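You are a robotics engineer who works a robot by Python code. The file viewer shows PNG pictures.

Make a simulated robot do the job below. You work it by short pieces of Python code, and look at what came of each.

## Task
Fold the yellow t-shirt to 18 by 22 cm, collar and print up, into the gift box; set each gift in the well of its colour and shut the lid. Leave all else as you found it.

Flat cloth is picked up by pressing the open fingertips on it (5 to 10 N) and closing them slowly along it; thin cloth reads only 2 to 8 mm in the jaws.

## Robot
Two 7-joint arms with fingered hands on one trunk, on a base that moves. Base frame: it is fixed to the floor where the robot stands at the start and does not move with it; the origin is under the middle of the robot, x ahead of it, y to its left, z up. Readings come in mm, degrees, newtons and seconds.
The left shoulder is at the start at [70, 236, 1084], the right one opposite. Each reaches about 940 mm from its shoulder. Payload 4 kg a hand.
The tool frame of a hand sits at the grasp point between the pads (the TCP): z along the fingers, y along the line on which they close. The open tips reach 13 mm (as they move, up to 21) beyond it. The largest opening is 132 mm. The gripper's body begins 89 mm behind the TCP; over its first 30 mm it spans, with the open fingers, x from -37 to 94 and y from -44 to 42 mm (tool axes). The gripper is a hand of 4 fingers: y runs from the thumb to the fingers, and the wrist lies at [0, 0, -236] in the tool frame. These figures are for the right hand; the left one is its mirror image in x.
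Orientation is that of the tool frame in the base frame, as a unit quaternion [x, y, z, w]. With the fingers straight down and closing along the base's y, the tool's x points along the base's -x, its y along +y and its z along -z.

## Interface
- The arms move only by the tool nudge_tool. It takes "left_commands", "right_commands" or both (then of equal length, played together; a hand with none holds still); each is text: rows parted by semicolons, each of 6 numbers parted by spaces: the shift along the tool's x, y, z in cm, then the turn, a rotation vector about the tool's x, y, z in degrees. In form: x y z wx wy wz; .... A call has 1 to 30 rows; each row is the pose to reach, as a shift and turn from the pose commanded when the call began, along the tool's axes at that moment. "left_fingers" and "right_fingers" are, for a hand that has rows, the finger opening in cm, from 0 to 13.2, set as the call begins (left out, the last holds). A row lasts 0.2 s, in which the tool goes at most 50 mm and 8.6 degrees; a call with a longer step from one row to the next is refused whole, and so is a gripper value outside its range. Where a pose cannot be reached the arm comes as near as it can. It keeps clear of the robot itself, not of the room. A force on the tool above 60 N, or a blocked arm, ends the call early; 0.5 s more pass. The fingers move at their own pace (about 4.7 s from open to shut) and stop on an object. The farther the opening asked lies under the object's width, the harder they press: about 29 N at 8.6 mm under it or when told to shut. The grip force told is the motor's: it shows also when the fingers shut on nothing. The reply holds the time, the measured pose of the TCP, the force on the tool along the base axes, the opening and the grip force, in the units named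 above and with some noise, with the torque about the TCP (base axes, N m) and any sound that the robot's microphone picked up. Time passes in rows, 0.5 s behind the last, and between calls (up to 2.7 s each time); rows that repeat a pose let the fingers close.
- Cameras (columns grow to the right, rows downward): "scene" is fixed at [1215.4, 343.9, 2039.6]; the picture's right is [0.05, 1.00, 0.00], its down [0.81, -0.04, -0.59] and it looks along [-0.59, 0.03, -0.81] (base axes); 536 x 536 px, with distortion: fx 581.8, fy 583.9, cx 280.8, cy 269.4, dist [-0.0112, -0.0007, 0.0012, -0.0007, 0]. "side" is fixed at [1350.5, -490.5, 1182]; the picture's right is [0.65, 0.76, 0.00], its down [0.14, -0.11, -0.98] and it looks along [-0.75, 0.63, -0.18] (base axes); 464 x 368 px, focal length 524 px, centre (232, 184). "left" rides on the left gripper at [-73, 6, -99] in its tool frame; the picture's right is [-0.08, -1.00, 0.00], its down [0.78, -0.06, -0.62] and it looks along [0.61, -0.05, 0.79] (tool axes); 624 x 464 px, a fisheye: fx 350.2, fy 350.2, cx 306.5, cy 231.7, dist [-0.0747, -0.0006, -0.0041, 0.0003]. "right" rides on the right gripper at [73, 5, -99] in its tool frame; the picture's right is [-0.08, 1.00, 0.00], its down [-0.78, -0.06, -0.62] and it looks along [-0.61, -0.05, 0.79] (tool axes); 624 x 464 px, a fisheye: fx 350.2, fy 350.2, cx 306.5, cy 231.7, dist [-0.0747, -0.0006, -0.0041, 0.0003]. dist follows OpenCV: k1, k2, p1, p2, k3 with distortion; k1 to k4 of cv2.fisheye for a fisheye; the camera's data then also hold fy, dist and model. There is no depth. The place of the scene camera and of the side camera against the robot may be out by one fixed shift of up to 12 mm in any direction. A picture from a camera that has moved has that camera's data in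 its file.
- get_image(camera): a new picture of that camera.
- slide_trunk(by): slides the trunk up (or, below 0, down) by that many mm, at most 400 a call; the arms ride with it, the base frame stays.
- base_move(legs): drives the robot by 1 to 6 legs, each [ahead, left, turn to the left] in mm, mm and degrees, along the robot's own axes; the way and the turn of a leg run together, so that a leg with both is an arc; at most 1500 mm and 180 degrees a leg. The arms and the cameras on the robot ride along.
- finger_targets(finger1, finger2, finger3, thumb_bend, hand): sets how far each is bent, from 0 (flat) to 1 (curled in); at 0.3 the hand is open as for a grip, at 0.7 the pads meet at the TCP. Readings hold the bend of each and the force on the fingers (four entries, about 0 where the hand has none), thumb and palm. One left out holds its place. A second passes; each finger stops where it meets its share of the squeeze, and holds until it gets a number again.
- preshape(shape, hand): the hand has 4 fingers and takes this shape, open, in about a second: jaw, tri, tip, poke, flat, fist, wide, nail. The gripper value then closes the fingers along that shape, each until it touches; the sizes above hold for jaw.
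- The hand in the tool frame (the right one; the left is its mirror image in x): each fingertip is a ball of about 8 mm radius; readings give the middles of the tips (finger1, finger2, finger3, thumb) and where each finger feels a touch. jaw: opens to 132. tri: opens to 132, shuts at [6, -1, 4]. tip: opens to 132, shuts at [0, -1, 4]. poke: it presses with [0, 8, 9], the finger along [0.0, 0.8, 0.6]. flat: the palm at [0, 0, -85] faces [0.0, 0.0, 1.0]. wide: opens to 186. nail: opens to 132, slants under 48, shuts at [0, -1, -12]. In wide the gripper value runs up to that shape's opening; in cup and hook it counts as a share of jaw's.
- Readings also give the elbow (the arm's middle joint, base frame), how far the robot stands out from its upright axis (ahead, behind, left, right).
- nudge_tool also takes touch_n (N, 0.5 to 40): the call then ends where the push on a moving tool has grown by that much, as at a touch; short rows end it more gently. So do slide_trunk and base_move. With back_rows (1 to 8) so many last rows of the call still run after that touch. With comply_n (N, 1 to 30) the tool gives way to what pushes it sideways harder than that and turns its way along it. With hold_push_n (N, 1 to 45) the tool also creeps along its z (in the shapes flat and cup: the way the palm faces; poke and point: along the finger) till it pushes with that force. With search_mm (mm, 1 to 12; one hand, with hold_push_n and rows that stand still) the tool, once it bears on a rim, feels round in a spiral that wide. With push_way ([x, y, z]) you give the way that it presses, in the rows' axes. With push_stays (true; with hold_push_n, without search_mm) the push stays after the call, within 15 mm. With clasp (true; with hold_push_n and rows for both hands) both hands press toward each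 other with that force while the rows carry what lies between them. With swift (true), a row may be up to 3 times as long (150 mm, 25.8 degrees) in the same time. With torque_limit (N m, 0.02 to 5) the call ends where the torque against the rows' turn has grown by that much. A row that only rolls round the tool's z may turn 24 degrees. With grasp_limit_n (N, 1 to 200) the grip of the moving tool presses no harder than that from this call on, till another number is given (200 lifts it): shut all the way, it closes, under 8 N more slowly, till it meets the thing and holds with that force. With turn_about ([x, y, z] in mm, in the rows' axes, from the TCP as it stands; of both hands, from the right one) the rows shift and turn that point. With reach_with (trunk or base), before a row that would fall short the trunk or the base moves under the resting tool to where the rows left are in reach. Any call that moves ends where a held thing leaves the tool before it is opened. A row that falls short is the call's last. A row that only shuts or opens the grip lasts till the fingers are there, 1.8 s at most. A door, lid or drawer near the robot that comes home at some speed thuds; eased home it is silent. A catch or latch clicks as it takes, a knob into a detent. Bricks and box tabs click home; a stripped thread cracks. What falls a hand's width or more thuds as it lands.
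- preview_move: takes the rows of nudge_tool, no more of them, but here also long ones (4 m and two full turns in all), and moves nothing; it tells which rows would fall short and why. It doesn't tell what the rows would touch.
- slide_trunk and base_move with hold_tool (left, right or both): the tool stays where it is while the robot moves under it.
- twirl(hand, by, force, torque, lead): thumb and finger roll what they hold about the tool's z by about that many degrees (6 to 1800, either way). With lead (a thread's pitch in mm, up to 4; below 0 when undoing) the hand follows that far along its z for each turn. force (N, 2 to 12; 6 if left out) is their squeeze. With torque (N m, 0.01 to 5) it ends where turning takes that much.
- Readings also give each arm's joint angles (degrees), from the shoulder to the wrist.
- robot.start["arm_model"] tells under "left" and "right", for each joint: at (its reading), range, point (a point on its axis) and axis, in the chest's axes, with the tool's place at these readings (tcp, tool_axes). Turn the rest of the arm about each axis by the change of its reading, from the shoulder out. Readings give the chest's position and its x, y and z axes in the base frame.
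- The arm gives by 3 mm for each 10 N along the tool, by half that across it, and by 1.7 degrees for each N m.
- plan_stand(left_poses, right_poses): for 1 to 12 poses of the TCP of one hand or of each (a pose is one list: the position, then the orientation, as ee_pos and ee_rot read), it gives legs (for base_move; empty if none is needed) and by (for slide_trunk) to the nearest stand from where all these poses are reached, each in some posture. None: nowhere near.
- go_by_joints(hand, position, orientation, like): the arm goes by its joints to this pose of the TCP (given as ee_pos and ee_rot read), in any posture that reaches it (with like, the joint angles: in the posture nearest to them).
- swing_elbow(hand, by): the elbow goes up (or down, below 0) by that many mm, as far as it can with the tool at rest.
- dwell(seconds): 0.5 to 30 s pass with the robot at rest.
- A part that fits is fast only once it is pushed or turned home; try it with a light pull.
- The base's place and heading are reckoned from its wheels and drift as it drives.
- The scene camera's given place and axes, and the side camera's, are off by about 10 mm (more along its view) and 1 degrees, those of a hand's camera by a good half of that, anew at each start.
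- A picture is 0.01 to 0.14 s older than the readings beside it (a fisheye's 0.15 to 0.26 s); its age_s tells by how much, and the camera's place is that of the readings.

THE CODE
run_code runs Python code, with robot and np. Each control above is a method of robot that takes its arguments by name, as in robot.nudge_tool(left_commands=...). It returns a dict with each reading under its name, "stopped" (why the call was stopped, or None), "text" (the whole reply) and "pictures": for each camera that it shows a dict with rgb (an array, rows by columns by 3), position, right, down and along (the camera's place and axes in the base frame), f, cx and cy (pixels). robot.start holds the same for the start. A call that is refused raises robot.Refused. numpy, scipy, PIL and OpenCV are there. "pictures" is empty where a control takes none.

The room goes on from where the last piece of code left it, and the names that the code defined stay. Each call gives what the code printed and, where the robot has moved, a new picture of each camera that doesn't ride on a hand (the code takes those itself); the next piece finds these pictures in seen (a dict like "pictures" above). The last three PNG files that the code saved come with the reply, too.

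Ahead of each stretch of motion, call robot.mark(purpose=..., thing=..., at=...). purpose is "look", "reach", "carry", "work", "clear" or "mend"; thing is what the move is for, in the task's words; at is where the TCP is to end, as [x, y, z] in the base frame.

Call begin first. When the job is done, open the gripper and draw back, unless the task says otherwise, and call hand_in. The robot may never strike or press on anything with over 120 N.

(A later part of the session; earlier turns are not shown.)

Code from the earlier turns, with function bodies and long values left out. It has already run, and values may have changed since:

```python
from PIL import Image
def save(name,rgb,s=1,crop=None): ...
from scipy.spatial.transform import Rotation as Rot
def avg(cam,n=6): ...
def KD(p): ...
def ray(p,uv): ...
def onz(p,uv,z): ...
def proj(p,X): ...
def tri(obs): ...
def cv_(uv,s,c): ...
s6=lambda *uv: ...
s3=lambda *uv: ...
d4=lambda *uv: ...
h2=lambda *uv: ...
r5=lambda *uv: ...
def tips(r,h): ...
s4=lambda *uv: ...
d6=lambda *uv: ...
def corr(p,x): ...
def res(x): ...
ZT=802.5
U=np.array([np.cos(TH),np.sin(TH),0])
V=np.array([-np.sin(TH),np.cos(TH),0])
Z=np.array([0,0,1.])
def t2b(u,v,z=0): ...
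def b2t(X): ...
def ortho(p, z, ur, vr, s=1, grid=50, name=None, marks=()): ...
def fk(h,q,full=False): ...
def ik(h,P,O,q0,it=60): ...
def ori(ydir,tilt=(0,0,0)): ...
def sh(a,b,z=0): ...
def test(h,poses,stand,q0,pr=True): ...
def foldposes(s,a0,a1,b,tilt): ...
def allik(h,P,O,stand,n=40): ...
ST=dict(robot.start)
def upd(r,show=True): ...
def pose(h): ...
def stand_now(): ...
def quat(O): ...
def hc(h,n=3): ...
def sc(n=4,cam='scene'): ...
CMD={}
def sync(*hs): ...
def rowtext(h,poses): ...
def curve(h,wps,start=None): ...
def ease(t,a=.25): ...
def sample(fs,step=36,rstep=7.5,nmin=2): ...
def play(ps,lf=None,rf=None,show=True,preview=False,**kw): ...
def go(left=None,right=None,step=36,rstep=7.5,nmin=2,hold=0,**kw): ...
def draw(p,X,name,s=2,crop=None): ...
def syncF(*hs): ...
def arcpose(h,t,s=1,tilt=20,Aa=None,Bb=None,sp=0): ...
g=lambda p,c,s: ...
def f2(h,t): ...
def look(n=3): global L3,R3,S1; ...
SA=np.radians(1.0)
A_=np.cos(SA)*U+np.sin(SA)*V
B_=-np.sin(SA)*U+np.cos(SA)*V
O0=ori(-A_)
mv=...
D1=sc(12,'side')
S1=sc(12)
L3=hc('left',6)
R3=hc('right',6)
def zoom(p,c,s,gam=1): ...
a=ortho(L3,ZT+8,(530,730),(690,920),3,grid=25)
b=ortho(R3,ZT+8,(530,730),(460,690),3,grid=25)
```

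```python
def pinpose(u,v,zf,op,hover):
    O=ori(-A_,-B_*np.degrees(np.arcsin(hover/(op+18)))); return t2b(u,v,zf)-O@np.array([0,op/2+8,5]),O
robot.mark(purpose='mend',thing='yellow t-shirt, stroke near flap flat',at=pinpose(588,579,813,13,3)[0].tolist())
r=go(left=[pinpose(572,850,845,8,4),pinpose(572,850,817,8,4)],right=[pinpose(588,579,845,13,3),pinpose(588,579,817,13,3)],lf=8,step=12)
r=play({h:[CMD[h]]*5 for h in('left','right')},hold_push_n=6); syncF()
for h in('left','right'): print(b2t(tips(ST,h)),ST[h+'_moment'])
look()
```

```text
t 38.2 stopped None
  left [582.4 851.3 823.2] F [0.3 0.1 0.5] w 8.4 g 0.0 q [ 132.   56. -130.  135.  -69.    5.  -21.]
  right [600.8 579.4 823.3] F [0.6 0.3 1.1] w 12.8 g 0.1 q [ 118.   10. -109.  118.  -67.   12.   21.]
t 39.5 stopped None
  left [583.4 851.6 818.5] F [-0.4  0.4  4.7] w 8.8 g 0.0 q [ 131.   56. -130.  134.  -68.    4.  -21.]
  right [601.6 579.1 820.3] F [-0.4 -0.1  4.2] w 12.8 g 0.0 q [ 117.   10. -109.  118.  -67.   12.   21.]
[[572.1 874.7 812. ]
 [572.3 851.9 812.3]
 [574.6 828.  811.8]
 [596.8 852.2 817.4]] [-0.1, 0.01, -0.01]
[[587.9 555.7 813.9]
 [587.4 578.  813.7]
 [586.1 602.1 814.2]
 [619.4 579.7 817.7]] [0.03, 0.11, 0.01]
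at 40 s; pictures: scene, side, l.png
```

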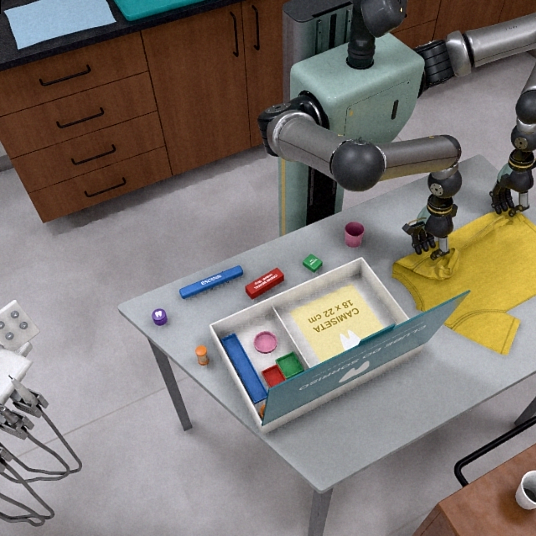

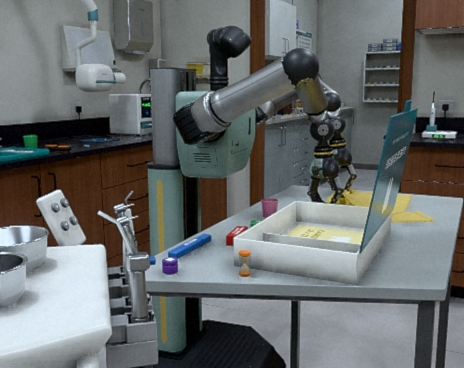

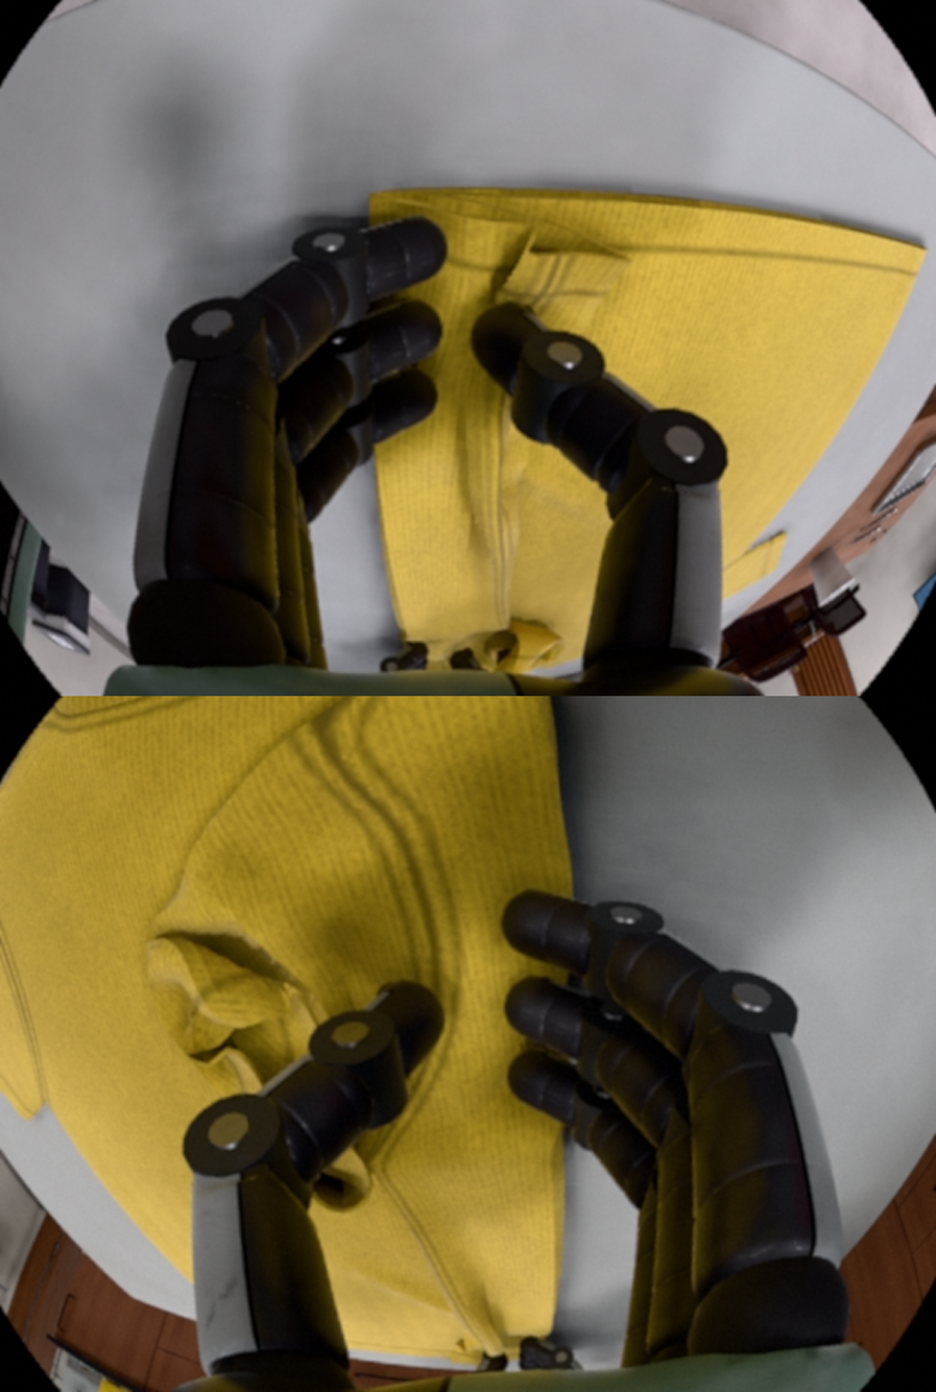

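```python
def spread(h,op0,op1,hover0,hover1,n):
    P,O=CMD[h]; Pf=P+O@np.array([0,op0/2+8,5]); out=[]
    t0=np.arcsin(hover0/(op0+18))
    for i in range(1,n+1):
        op=min(op1,op0+5.6*i); hv=hover0+(hover1-hover0)*min(1,i/4)
        On=Rot.from_rotvec(-B_*(np.arcsin(hv/(op+18))-t0)).as_matrix()@O
        out.append((Pf-On@np.array([0,op/2+8,5]),On))
    return out
r=play({'left':spread('left',8,64,4,3,12),'right':spread('right',13,80,3,2.5,12)},lf=64,rf=80,hold_push_n=6); syncF()
for h in('left','right'): print(b2t(tips(ST,h)),ST[h+'_moment'])
look()
ortho(S1,ZT+4,(450,1000),(400,950),2,name='s.png')
```

```text
t 42.5 stopped None
  left [611.8 851.8 818.7] F [ 0.6 -0.6  4.8] w 62.0 g 0.0 q [ 127.   49. -129.  123.  -69.   13.  -26.]
  right [634.7 579.9 815.6] F [-1.7  0.   6.2] w 29.2 g 1.5 q [ 115.   11. -111.  109.  -67.   16.   12.]
[[573.5 873.8 812.5]
 [573.8 851.7 812.3]
 [574.5 828.2 813.1]
 [654.4 852.9 815.8]] [-0.08, 0.2, 0.02]
[[610.2 556.1 809.8]
 [608.7 578.8 810.2]
 [607.1 602.3 811.1]
 [649.2 579.2 815.5]] [0.08, -0.02, 0.0]
at 43 s; pictures: scene, side, l.png, s.png
```

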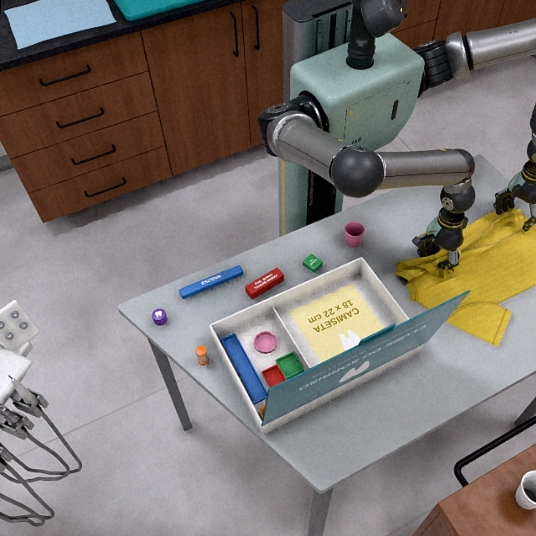

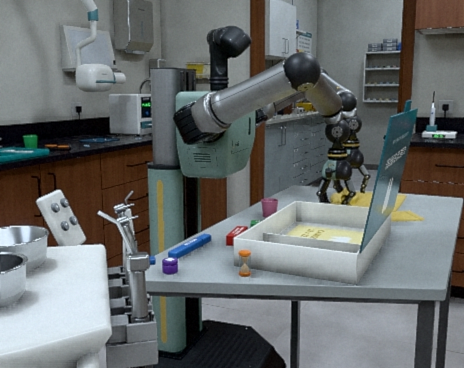

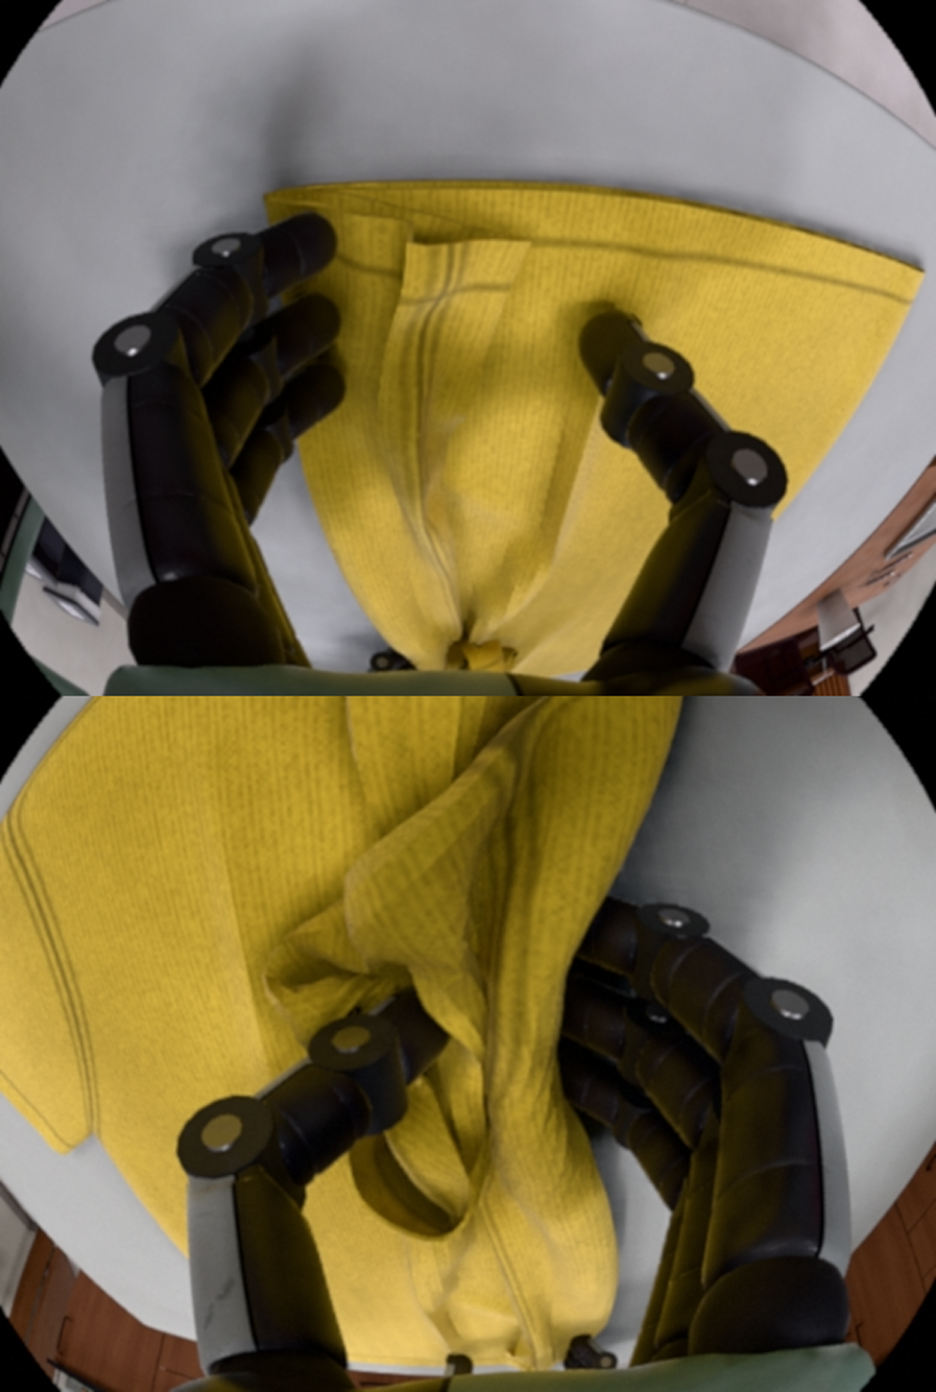

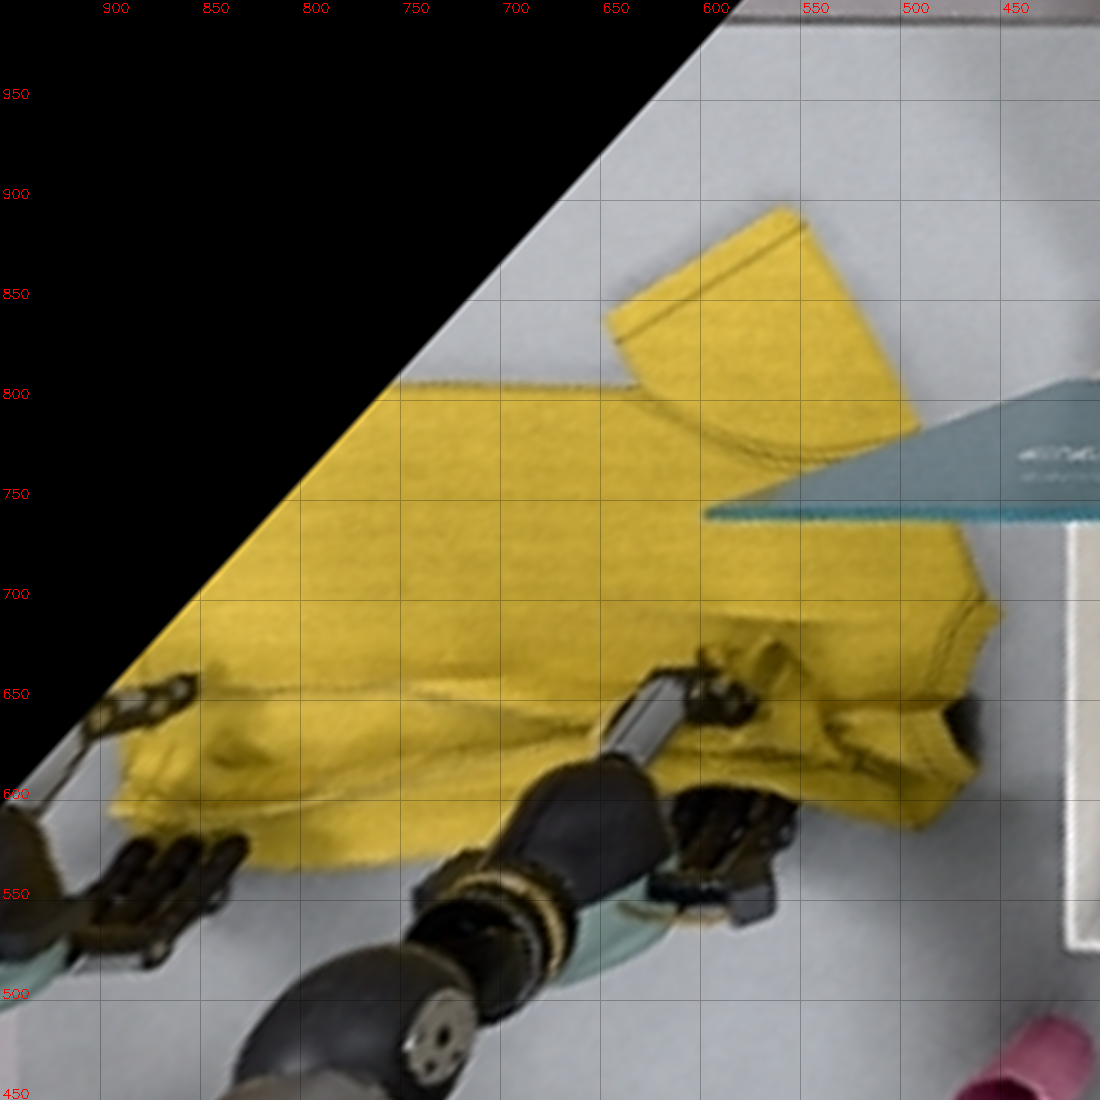

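```python
print(r['text'])
r=upd(robot.dwell(seconds=0.5)); print(r['text'])
look()
```

```text
time: 42.5
left_ee_pos: [194.5, 1030.6, 818.7]
left_ee_rot: [0.848, -0.531, 0.005, -0.012]
left_contact_force: [0.8, -0.3, 4.8]
left_moment: [-0.08, 0.2, 0.02]
left_width: 62.0
left_grip_force: 0.0
left_shape: jaw
left_bend: [0.52, 0.52, 0.52, 0.5]
left_finger forces: [0.0, 0.1, 0.0, 0.0, 0.0, 0.1]
left_fingertips: [[-22.5, 38.1, 5.3], [-0.4, 38.2, 5.4], [23.1, 37.8, 4.5], [-0.4, -42.5, 4.0]]
left_joint angles: [127.4, 49.0, -129.2, 122.6, -69.1, 13.3, -26.3]
left_elbow: [-67.0, 1125.9, 1219.0]
right_ee_pos: [330.2, 793.8, 815.6]
right_ee_rot: [0.848, -0.53, 0.006, -0.013]
right_contact_force: [-1.6, -0.7, 6.2]
right_moment: [0.08, -0.02, 0.0]
right_width: 29.2
right_grip_force: 1.5
right_shape: jaw
right_bend: [0.59, 0.6, 0.58, 0.65]
right_finger forces: [0.0, 0.0, 1.0, 0.1, 0.0, 0.0]
right_fingertips: [[23.4, 25.1, 5.0], [0.6, 26.2, 4.7], [-22.9, 27.4, 3.8], [0.9, -14.4, 0.5]]
right_touch: [-, -, [-25.6, 26.9, 13.8], -]
right_joint angles: [115.4, 11.0, -111.3, 109.3, -66.7, 16.5, 11.8]
right_elbow: [410.0, 530.2, 1223.0]
left joints allow a turn about the tool's z of: [150.0, -200.0]
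right joints allow a turn about the tool's z of: [160.0, -200.0]
trunk travel left (down, up): [-563.0, 377.0]
robot x, y, heading: [-62.4, 569.8, 30.5]
stands out: [530.0, 290.0, 560.0, 340.0]
chest position: [-61.3, 571.6, 1084.6]
chest axes: [[0.8627, 0.5056, -0.0024], [-0.5056, 0.8627, -0.0008], [0.0016, 0.0019, 1.0]]
t 43.2 stopped None
  left [612.4 852.  818.6] F [ 1.2 -0.5  4.4] w 64.0 g 0.0 q [ 127.   49. -129.  123.  -69.   13.  -26.]
  right [634.9 579.9 815.8] F [-1.9 -0.3  6.8] w 28.8 g 0.4 q [ 116.   11. -111.  109.  -67.   16.   12.]
time: 43.2
left_ee_pos: [194.9, 1031.0, 818.6]
left_ee_rot: [0.847, -0.531, 0.006, -0.013]
left_contact_force: [1.3, 0.1, 4.4]
left_mean force: [1.24, 0.13, 4.41]
left_moment: [-0.06, 0.18, 0.01]
left_width: 64.0
left_grip_force: 0.0
left_shape: jaw
left_bend: [0.51, 0.5, 0.51, 0.5]
left_finger forces: [0.1, 0.0, 0.0, 0.1, 0.1, 0.0]
left_fingertips: [[-23.0, 40.1, 4.4], [-0.6, 39.7, 4.9], [22.3, 40.2, 5.3], [-0.4, -42.5, 4.0]]
left_joint angles: [127.4, 49.0, -129.2, 122.6, -69.0, 13.2, -26.4]
left_elbow: [-67.0, 1125.9, 1219.0]
right_ee_pos: [330.3, 793.9, 815.8]
right_ee_rot: [0.848, -0.53, 0.007, -0.014]
right_contact_force: [-1.6, -1.1, 6.8]
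right_mean force: [-1.65, -1.01, 6.74]
right_moment: [0.1, -0.04, 0.01]
right_width: 28.8
right_grip_force: 0.4
right_shape: jaw
right_bend: [0.59, 0.6, 0.58, 0.65]
right_finger forces: [0.0, 0.1, 0.6, 0.0, 0.0, 0.0]
right_fingertips: [[23.4, 25.1, 5.0], [0.2, 25.2, 4.7], [-22.9, 27.4, 3.8], [0.1, -16.4, 2.3]]
right_touch: [-, -, [-26.3, 27.2, 13.9], -]
right_joint angles: [115.5, 11.0, -111.2, 109.4, -66.8, 16.4, 11.9]
right_elbow: [409.9, 529.9, 1223.9]
trunk travel left (down, up): [-563.0, 377.0]
robot x, y, heading: [-62.3, 569.8, 30.5]
stands out: [530.0, 290.0, 560.0, 340.0]
chest position: [-61.2, 571.7, 1084.6]
chest axes: [[0.8627, 0.5057, -0.0025], [-0.5057, 0.8627, -0.0009], [0.0017, 0.002, 1.0]]
at 43 s; pictures: scene, side, l.png
```

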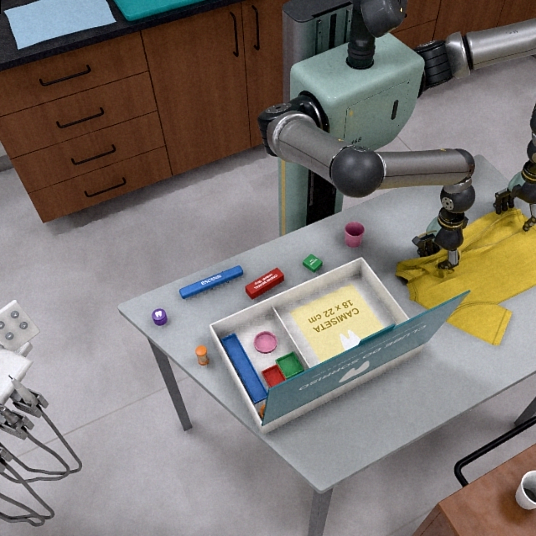

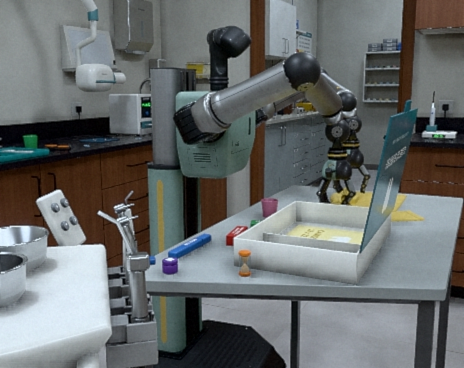

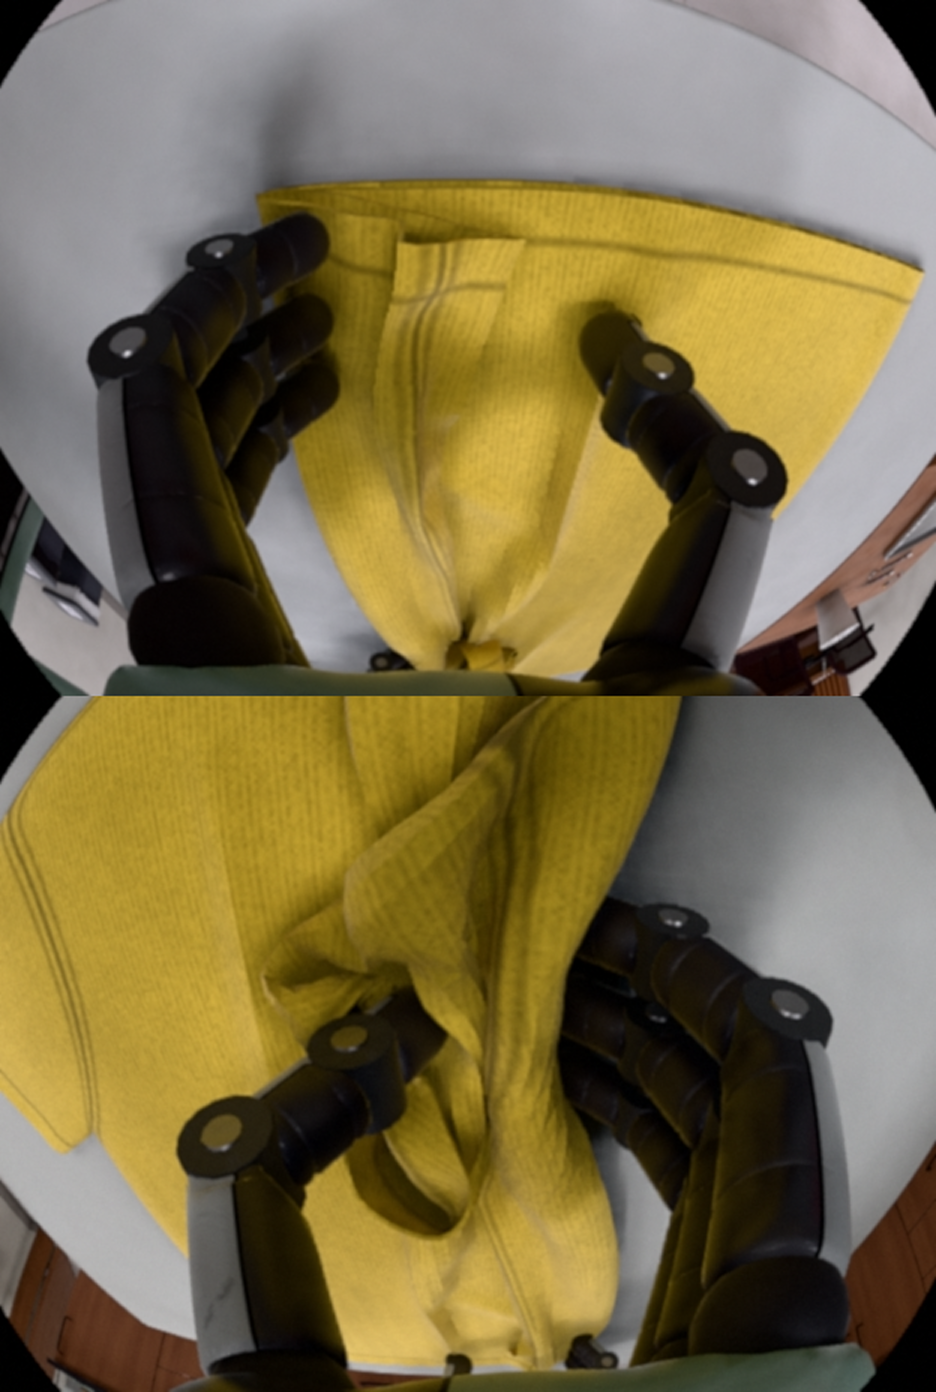

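```python
syncF()
robot.mark(purpose='mend',thing='yellow t-shirt, ridge under right hand',at=t2b(635,580,818).tolist())
P,O=CMD['right']; Pn=P.copy(); Pn[2]=818.0; On=ori(-A_,B_*1.0)
r=play({'right':[(P+(Pn-P)*.5,ori(-A_,-B_*.5))]+[(Pn+min(i,8)*.2*A_,On) for i in range(12)]},rf=84)
print(b2t(tips(ST,'right')),ST['right_bend'],ST['right_moment'])
look()
ortho(S1,ZT+4,(450,1000),(400,950),2,name='s.png')
```

```text
t 46.3 stopped None
  left [612.1 852.  818.9] F [ 0.  -0.1  5.6] w 64.0 g 0.0 q [ 128.   49. -129.  123.  -69.   13.  -26.]
  right [637.2 579.2 818.3] F [0.8 0.2 2.5] w 83.2 g 0.0 q [ 115.   11. -111.  107.  -67.   20.    9.]
[[587.8 554.8 813.8]
 [587.3 578.6 814.9]
 [586.2 601.2 813.7]
 [686.5 579.9 813.1]] [0.45, 0.45, 0.45, 0.45] [0.03, -0.13, 0.0]
at 46 s; pictures: scene, side, l.png, s.png
```

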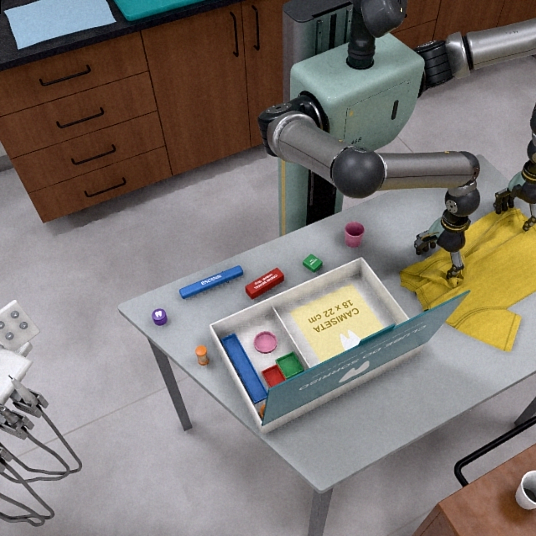

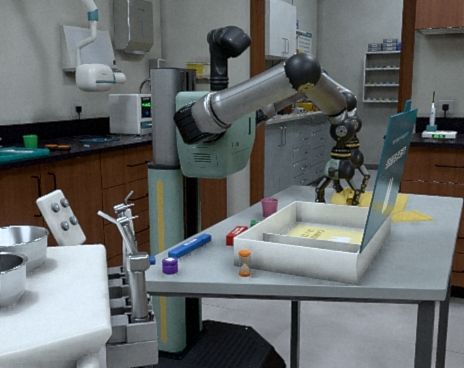

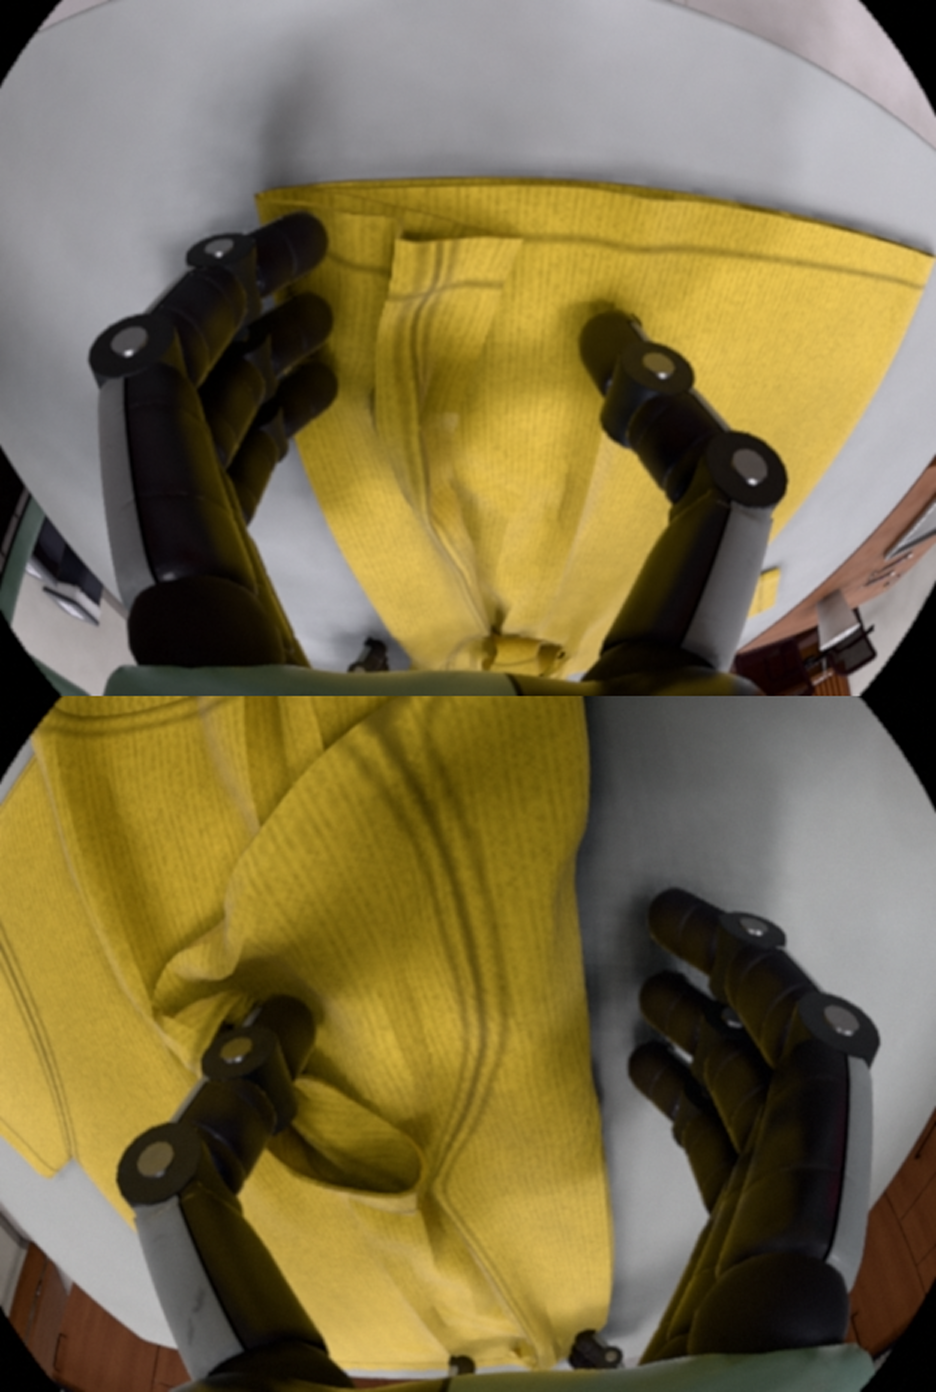

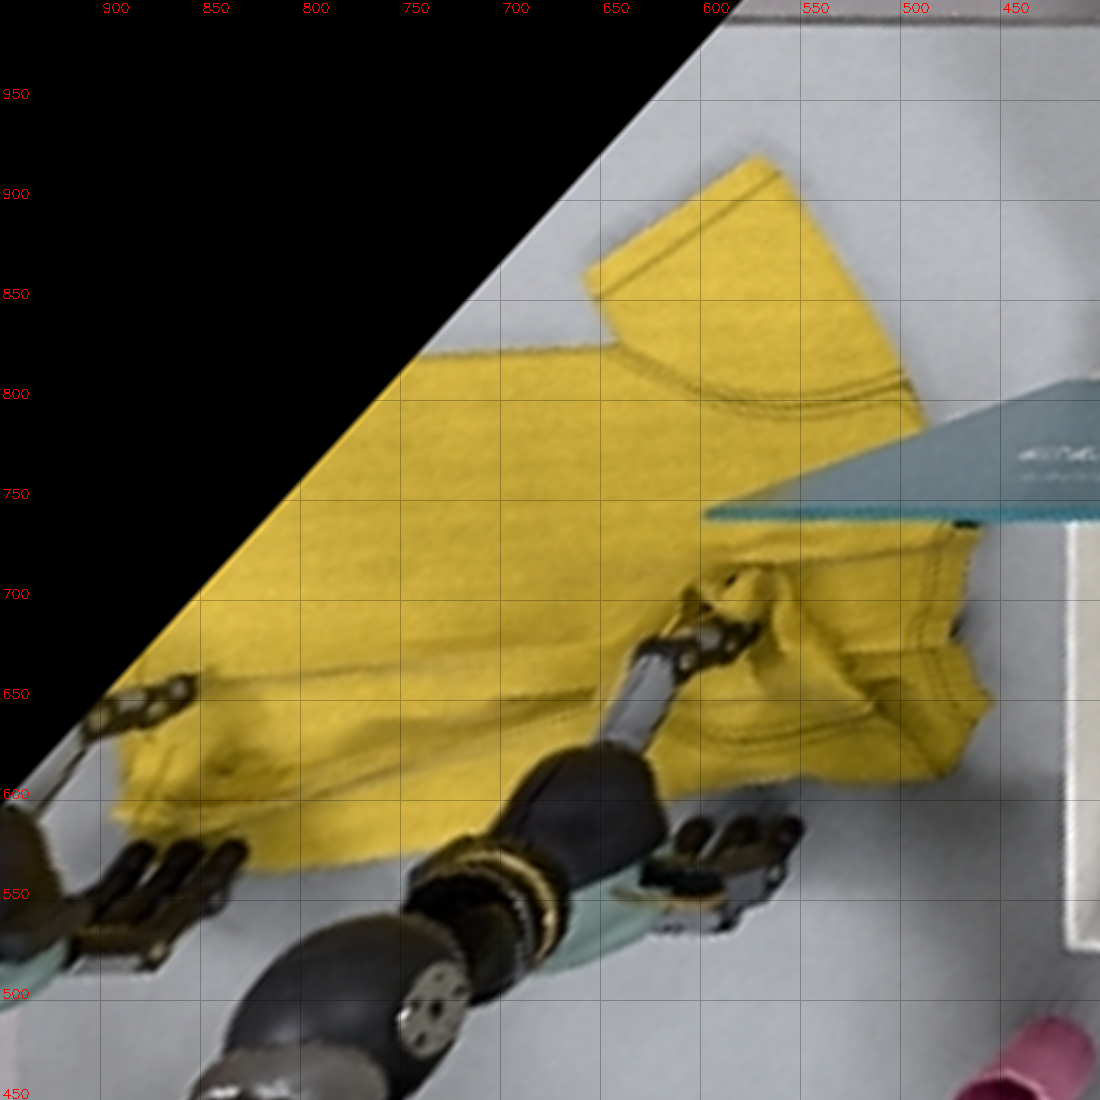

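```python
D1=sc(12,'side');S1=sc(10)
Image.fromarray(zoom(D1,(300,165,390,225),12)).save('d.png')
Image.fromarray(zoom(S1,(385,195,536,330),8)).save('s.png')
a=ortho(L3,ZT+3,(530,900),(620,950),2);b=ortho(R3,ZT+3,(530,900),(440,770),2)
Image.fromarray(np.hstack([a,b])).save('l.png')
```

```text
at 46 s; pictures: d.png, s.png, l.png
```

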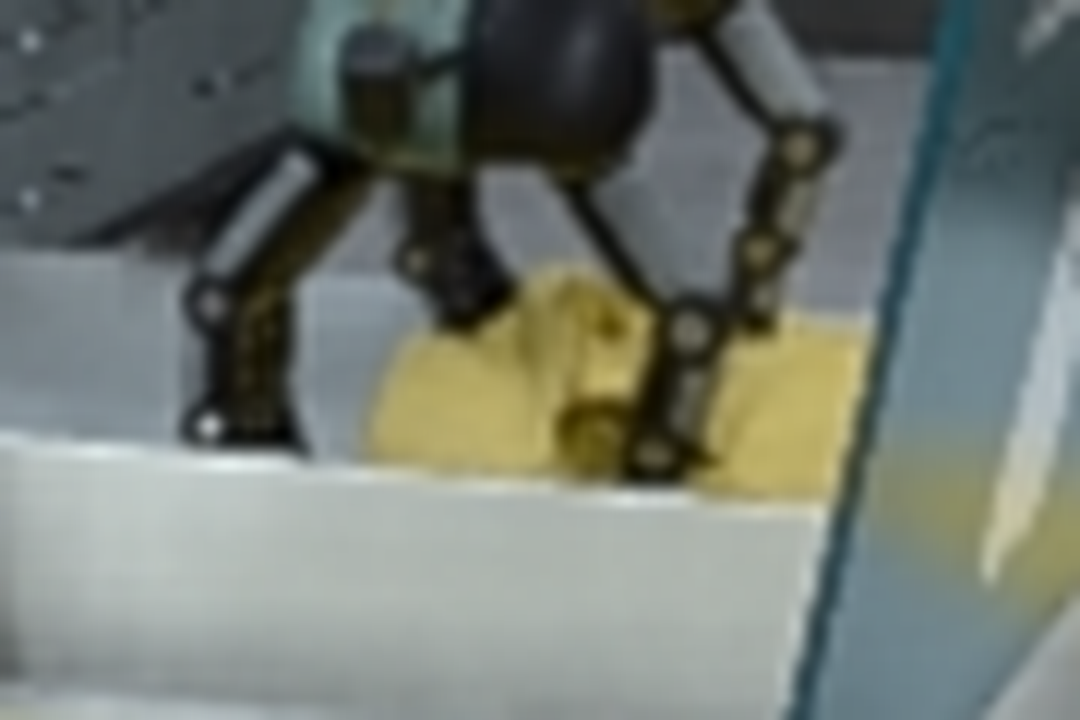

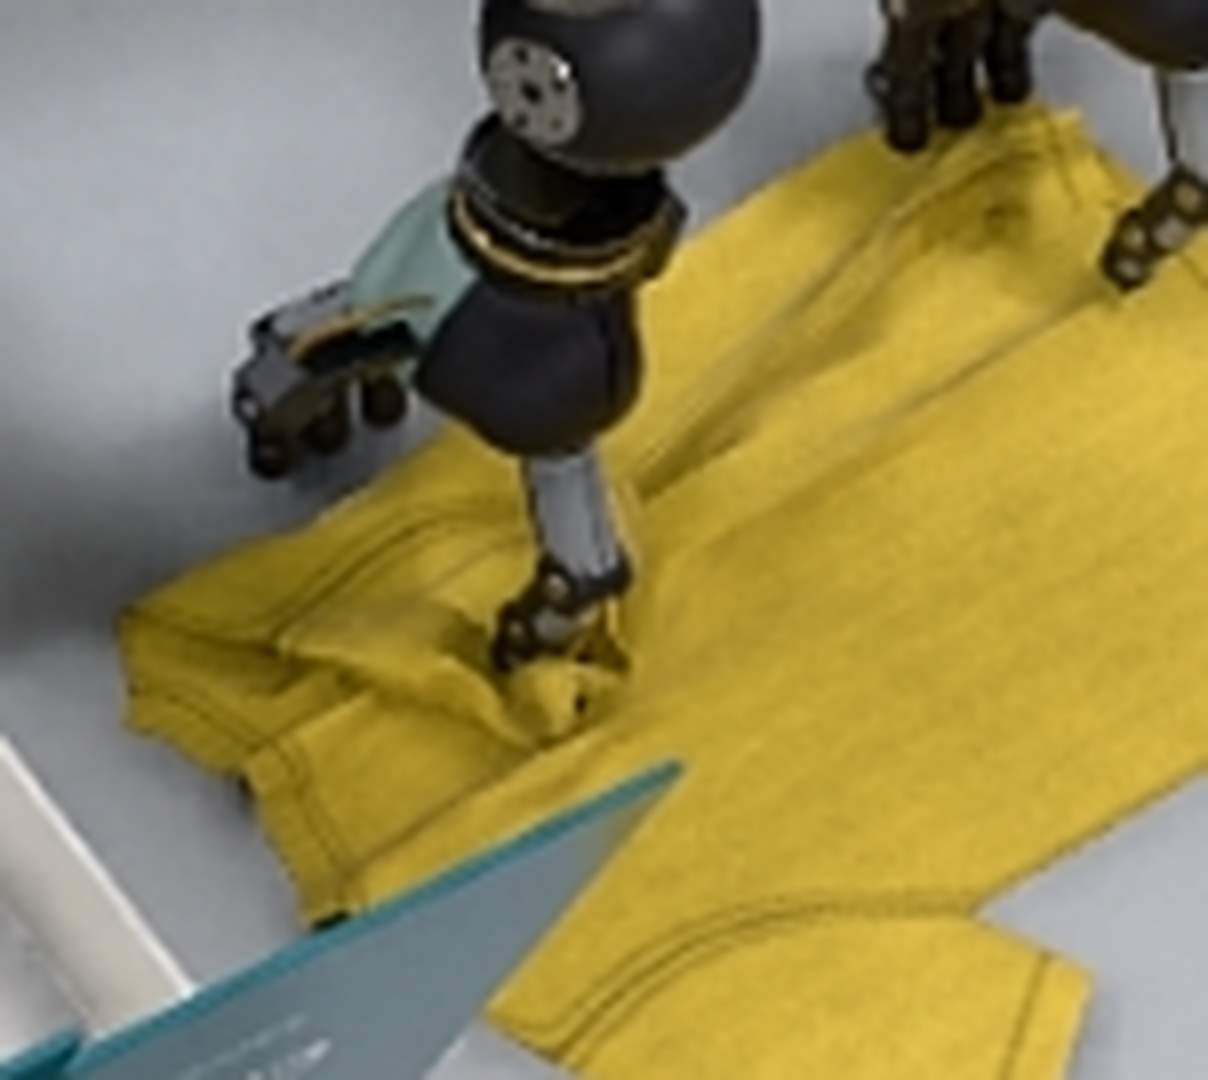

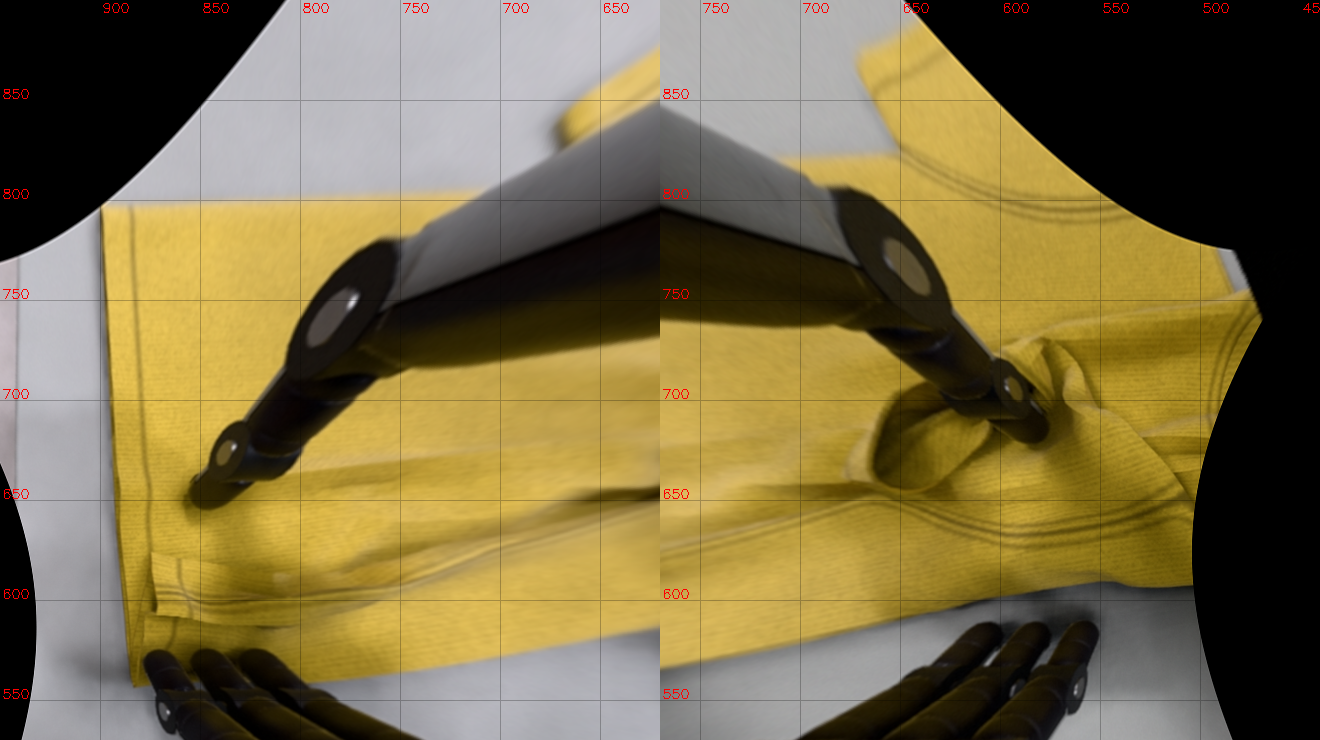

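```python
syncF()
On=ori(-A_,-B_*3)
robot.mark(purpose='mend',thing='yellow t-shirt, draw near side flat',at=t2b(654,576,820).tolist())
r=go(right=[(t2b(640,579,830),On),t2b(651,577,836),t2b(655,576,824)],rf=50,nmin=7)
r=play({'right':[(CMD['right'][0]-Z*i*2.5,On) for i in range(1,5)]},touch_n=4)
syncF()
print(b2t(tips(ST,'right')),ST['right_bend'],ST['right_moment'])
look()
```

```text
t 48.8 stopped stopped in row 7 (right hand): the held thing left the tool; the commanded pose is now the measured one
  left [612.4 852.  819.2] F [ 0.4 -0.2  1.4] w 64.4 g 0.0 q [ 128.   49. -129.  122.  -69.   14.  -26.]
  right [655.6 576.2 824.1] F [0.2 0.  0.4] w 49.6 g 0.0 q [ 116.   11. -112.  107.  -68.   17.    9.]
t 50.2 stopped stopped in row 4 (right hand): the force on the tool changed by as much as was asked; the commanded pose now lies on the row's line, as far along as the tool got
  left [612.4 851.8 819.6] F [ 0.3 -0.1  0.9] w 64.4 g 0.2 q [ 128.   49. -129.  122.  -69.   14.  -26.]
  right [655.5 576.2 820.6] F [0.8 0.5 1.5] w 50.0 g 0.1 q [ 116.   11. -112.  107.  -68.   17.    9.]
[[622.9 552.9 814.5]
 [622.8 576.3 813.8]
 [622.3 598.5 814.6]
 [689.9 576.9 819.3]] [0.55, 0.55, 0.55, 0.55] [-0.13, 0.1, -0.01]
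at 50 s; pictures: scene, side, l.png
```

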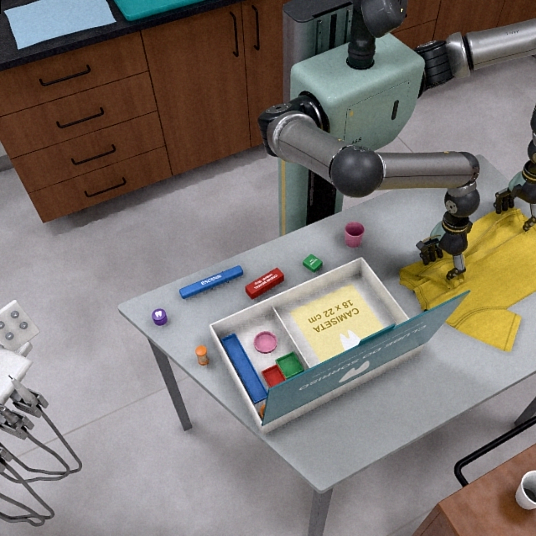

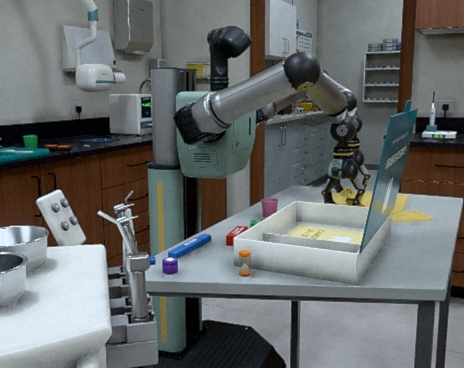

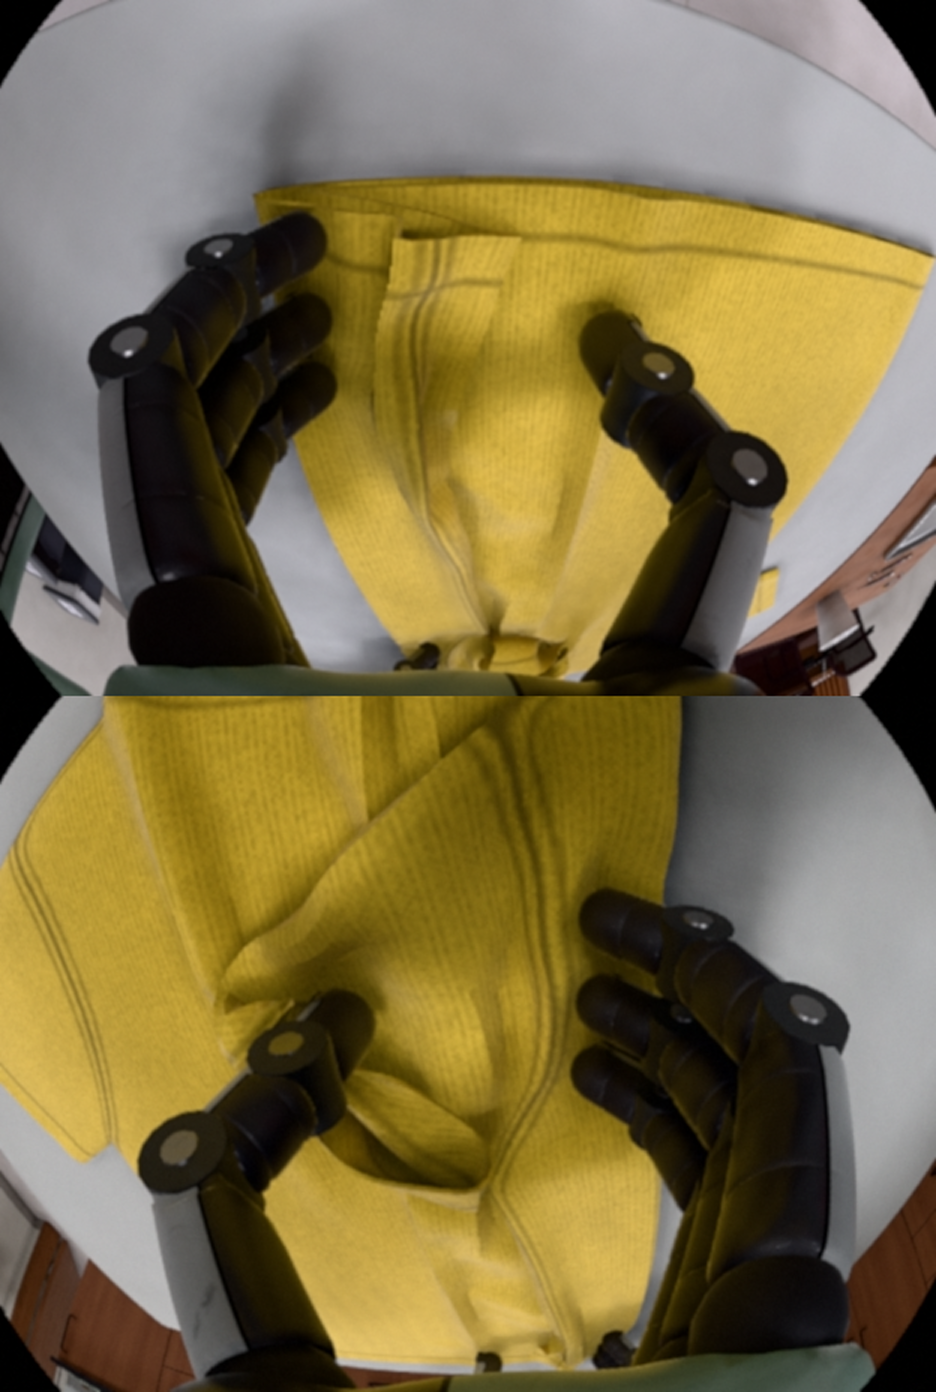

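```python
syncF()
PL,OL=CMD['left'];PR,OR=CMD['right']
r=play({'left':[(PL-Z*1.4,OL)]*2,'right':[(PR-Z*1.3,OR)]*2})
PL,OL=CMD['left'];PR,OR=CMD['right']
n=15
r=play({'left':[(PL-A_*16*(i+1)/n,OL) for i in range(n)],'right':[(PR-Z*2.0*(i+1)/n,OR) for i in range(n)]},rf=132)
print(b2t(tips(ST,'right')),ST['right_bend'],ST['right_moment'])
look()
ortho(S1,ZT+4,(450,1000),(400,950),2,name='s.png')
```

```text
t 51.0 stopped None
  left [612.6 851.6 818.6] F [-0.4  0.2  2.5] w 64.0 g 0.1 q [ 127.   49. -129.  122.  -69.   14.  -26.]
  right [655.8 576.2 820.4] F [ 1.1 -0.2  4.7] w 49.2 g 0.1 q [ 116.   11. -112.  106.  -68.   17.    9.]
t 54.9 stopped None
  left [596.4 851.4 818.5] F [0.9 0.5 3. ] w 64.0 g 0.0 q [ 128.   51. -129.  126.  -70.   13.  -25.]
  right [655.1 576.3 819.6] F [0.2 0.9 7.3] w 131.2 g 0.1 q [ 115.   12. -112.  106.  -67.   17.    8.]
[[582.9 552.6 812.2]
 [582.4 574.8 811.4]
 [580.4 598.  810.6]
 [730.5 577.8 819.3]] [0.3, 0.31, 0.3, 0.3] [-0.28, 0.54, -0.06]
at 55 s; pictures: scene, side, l.png, s.png
```

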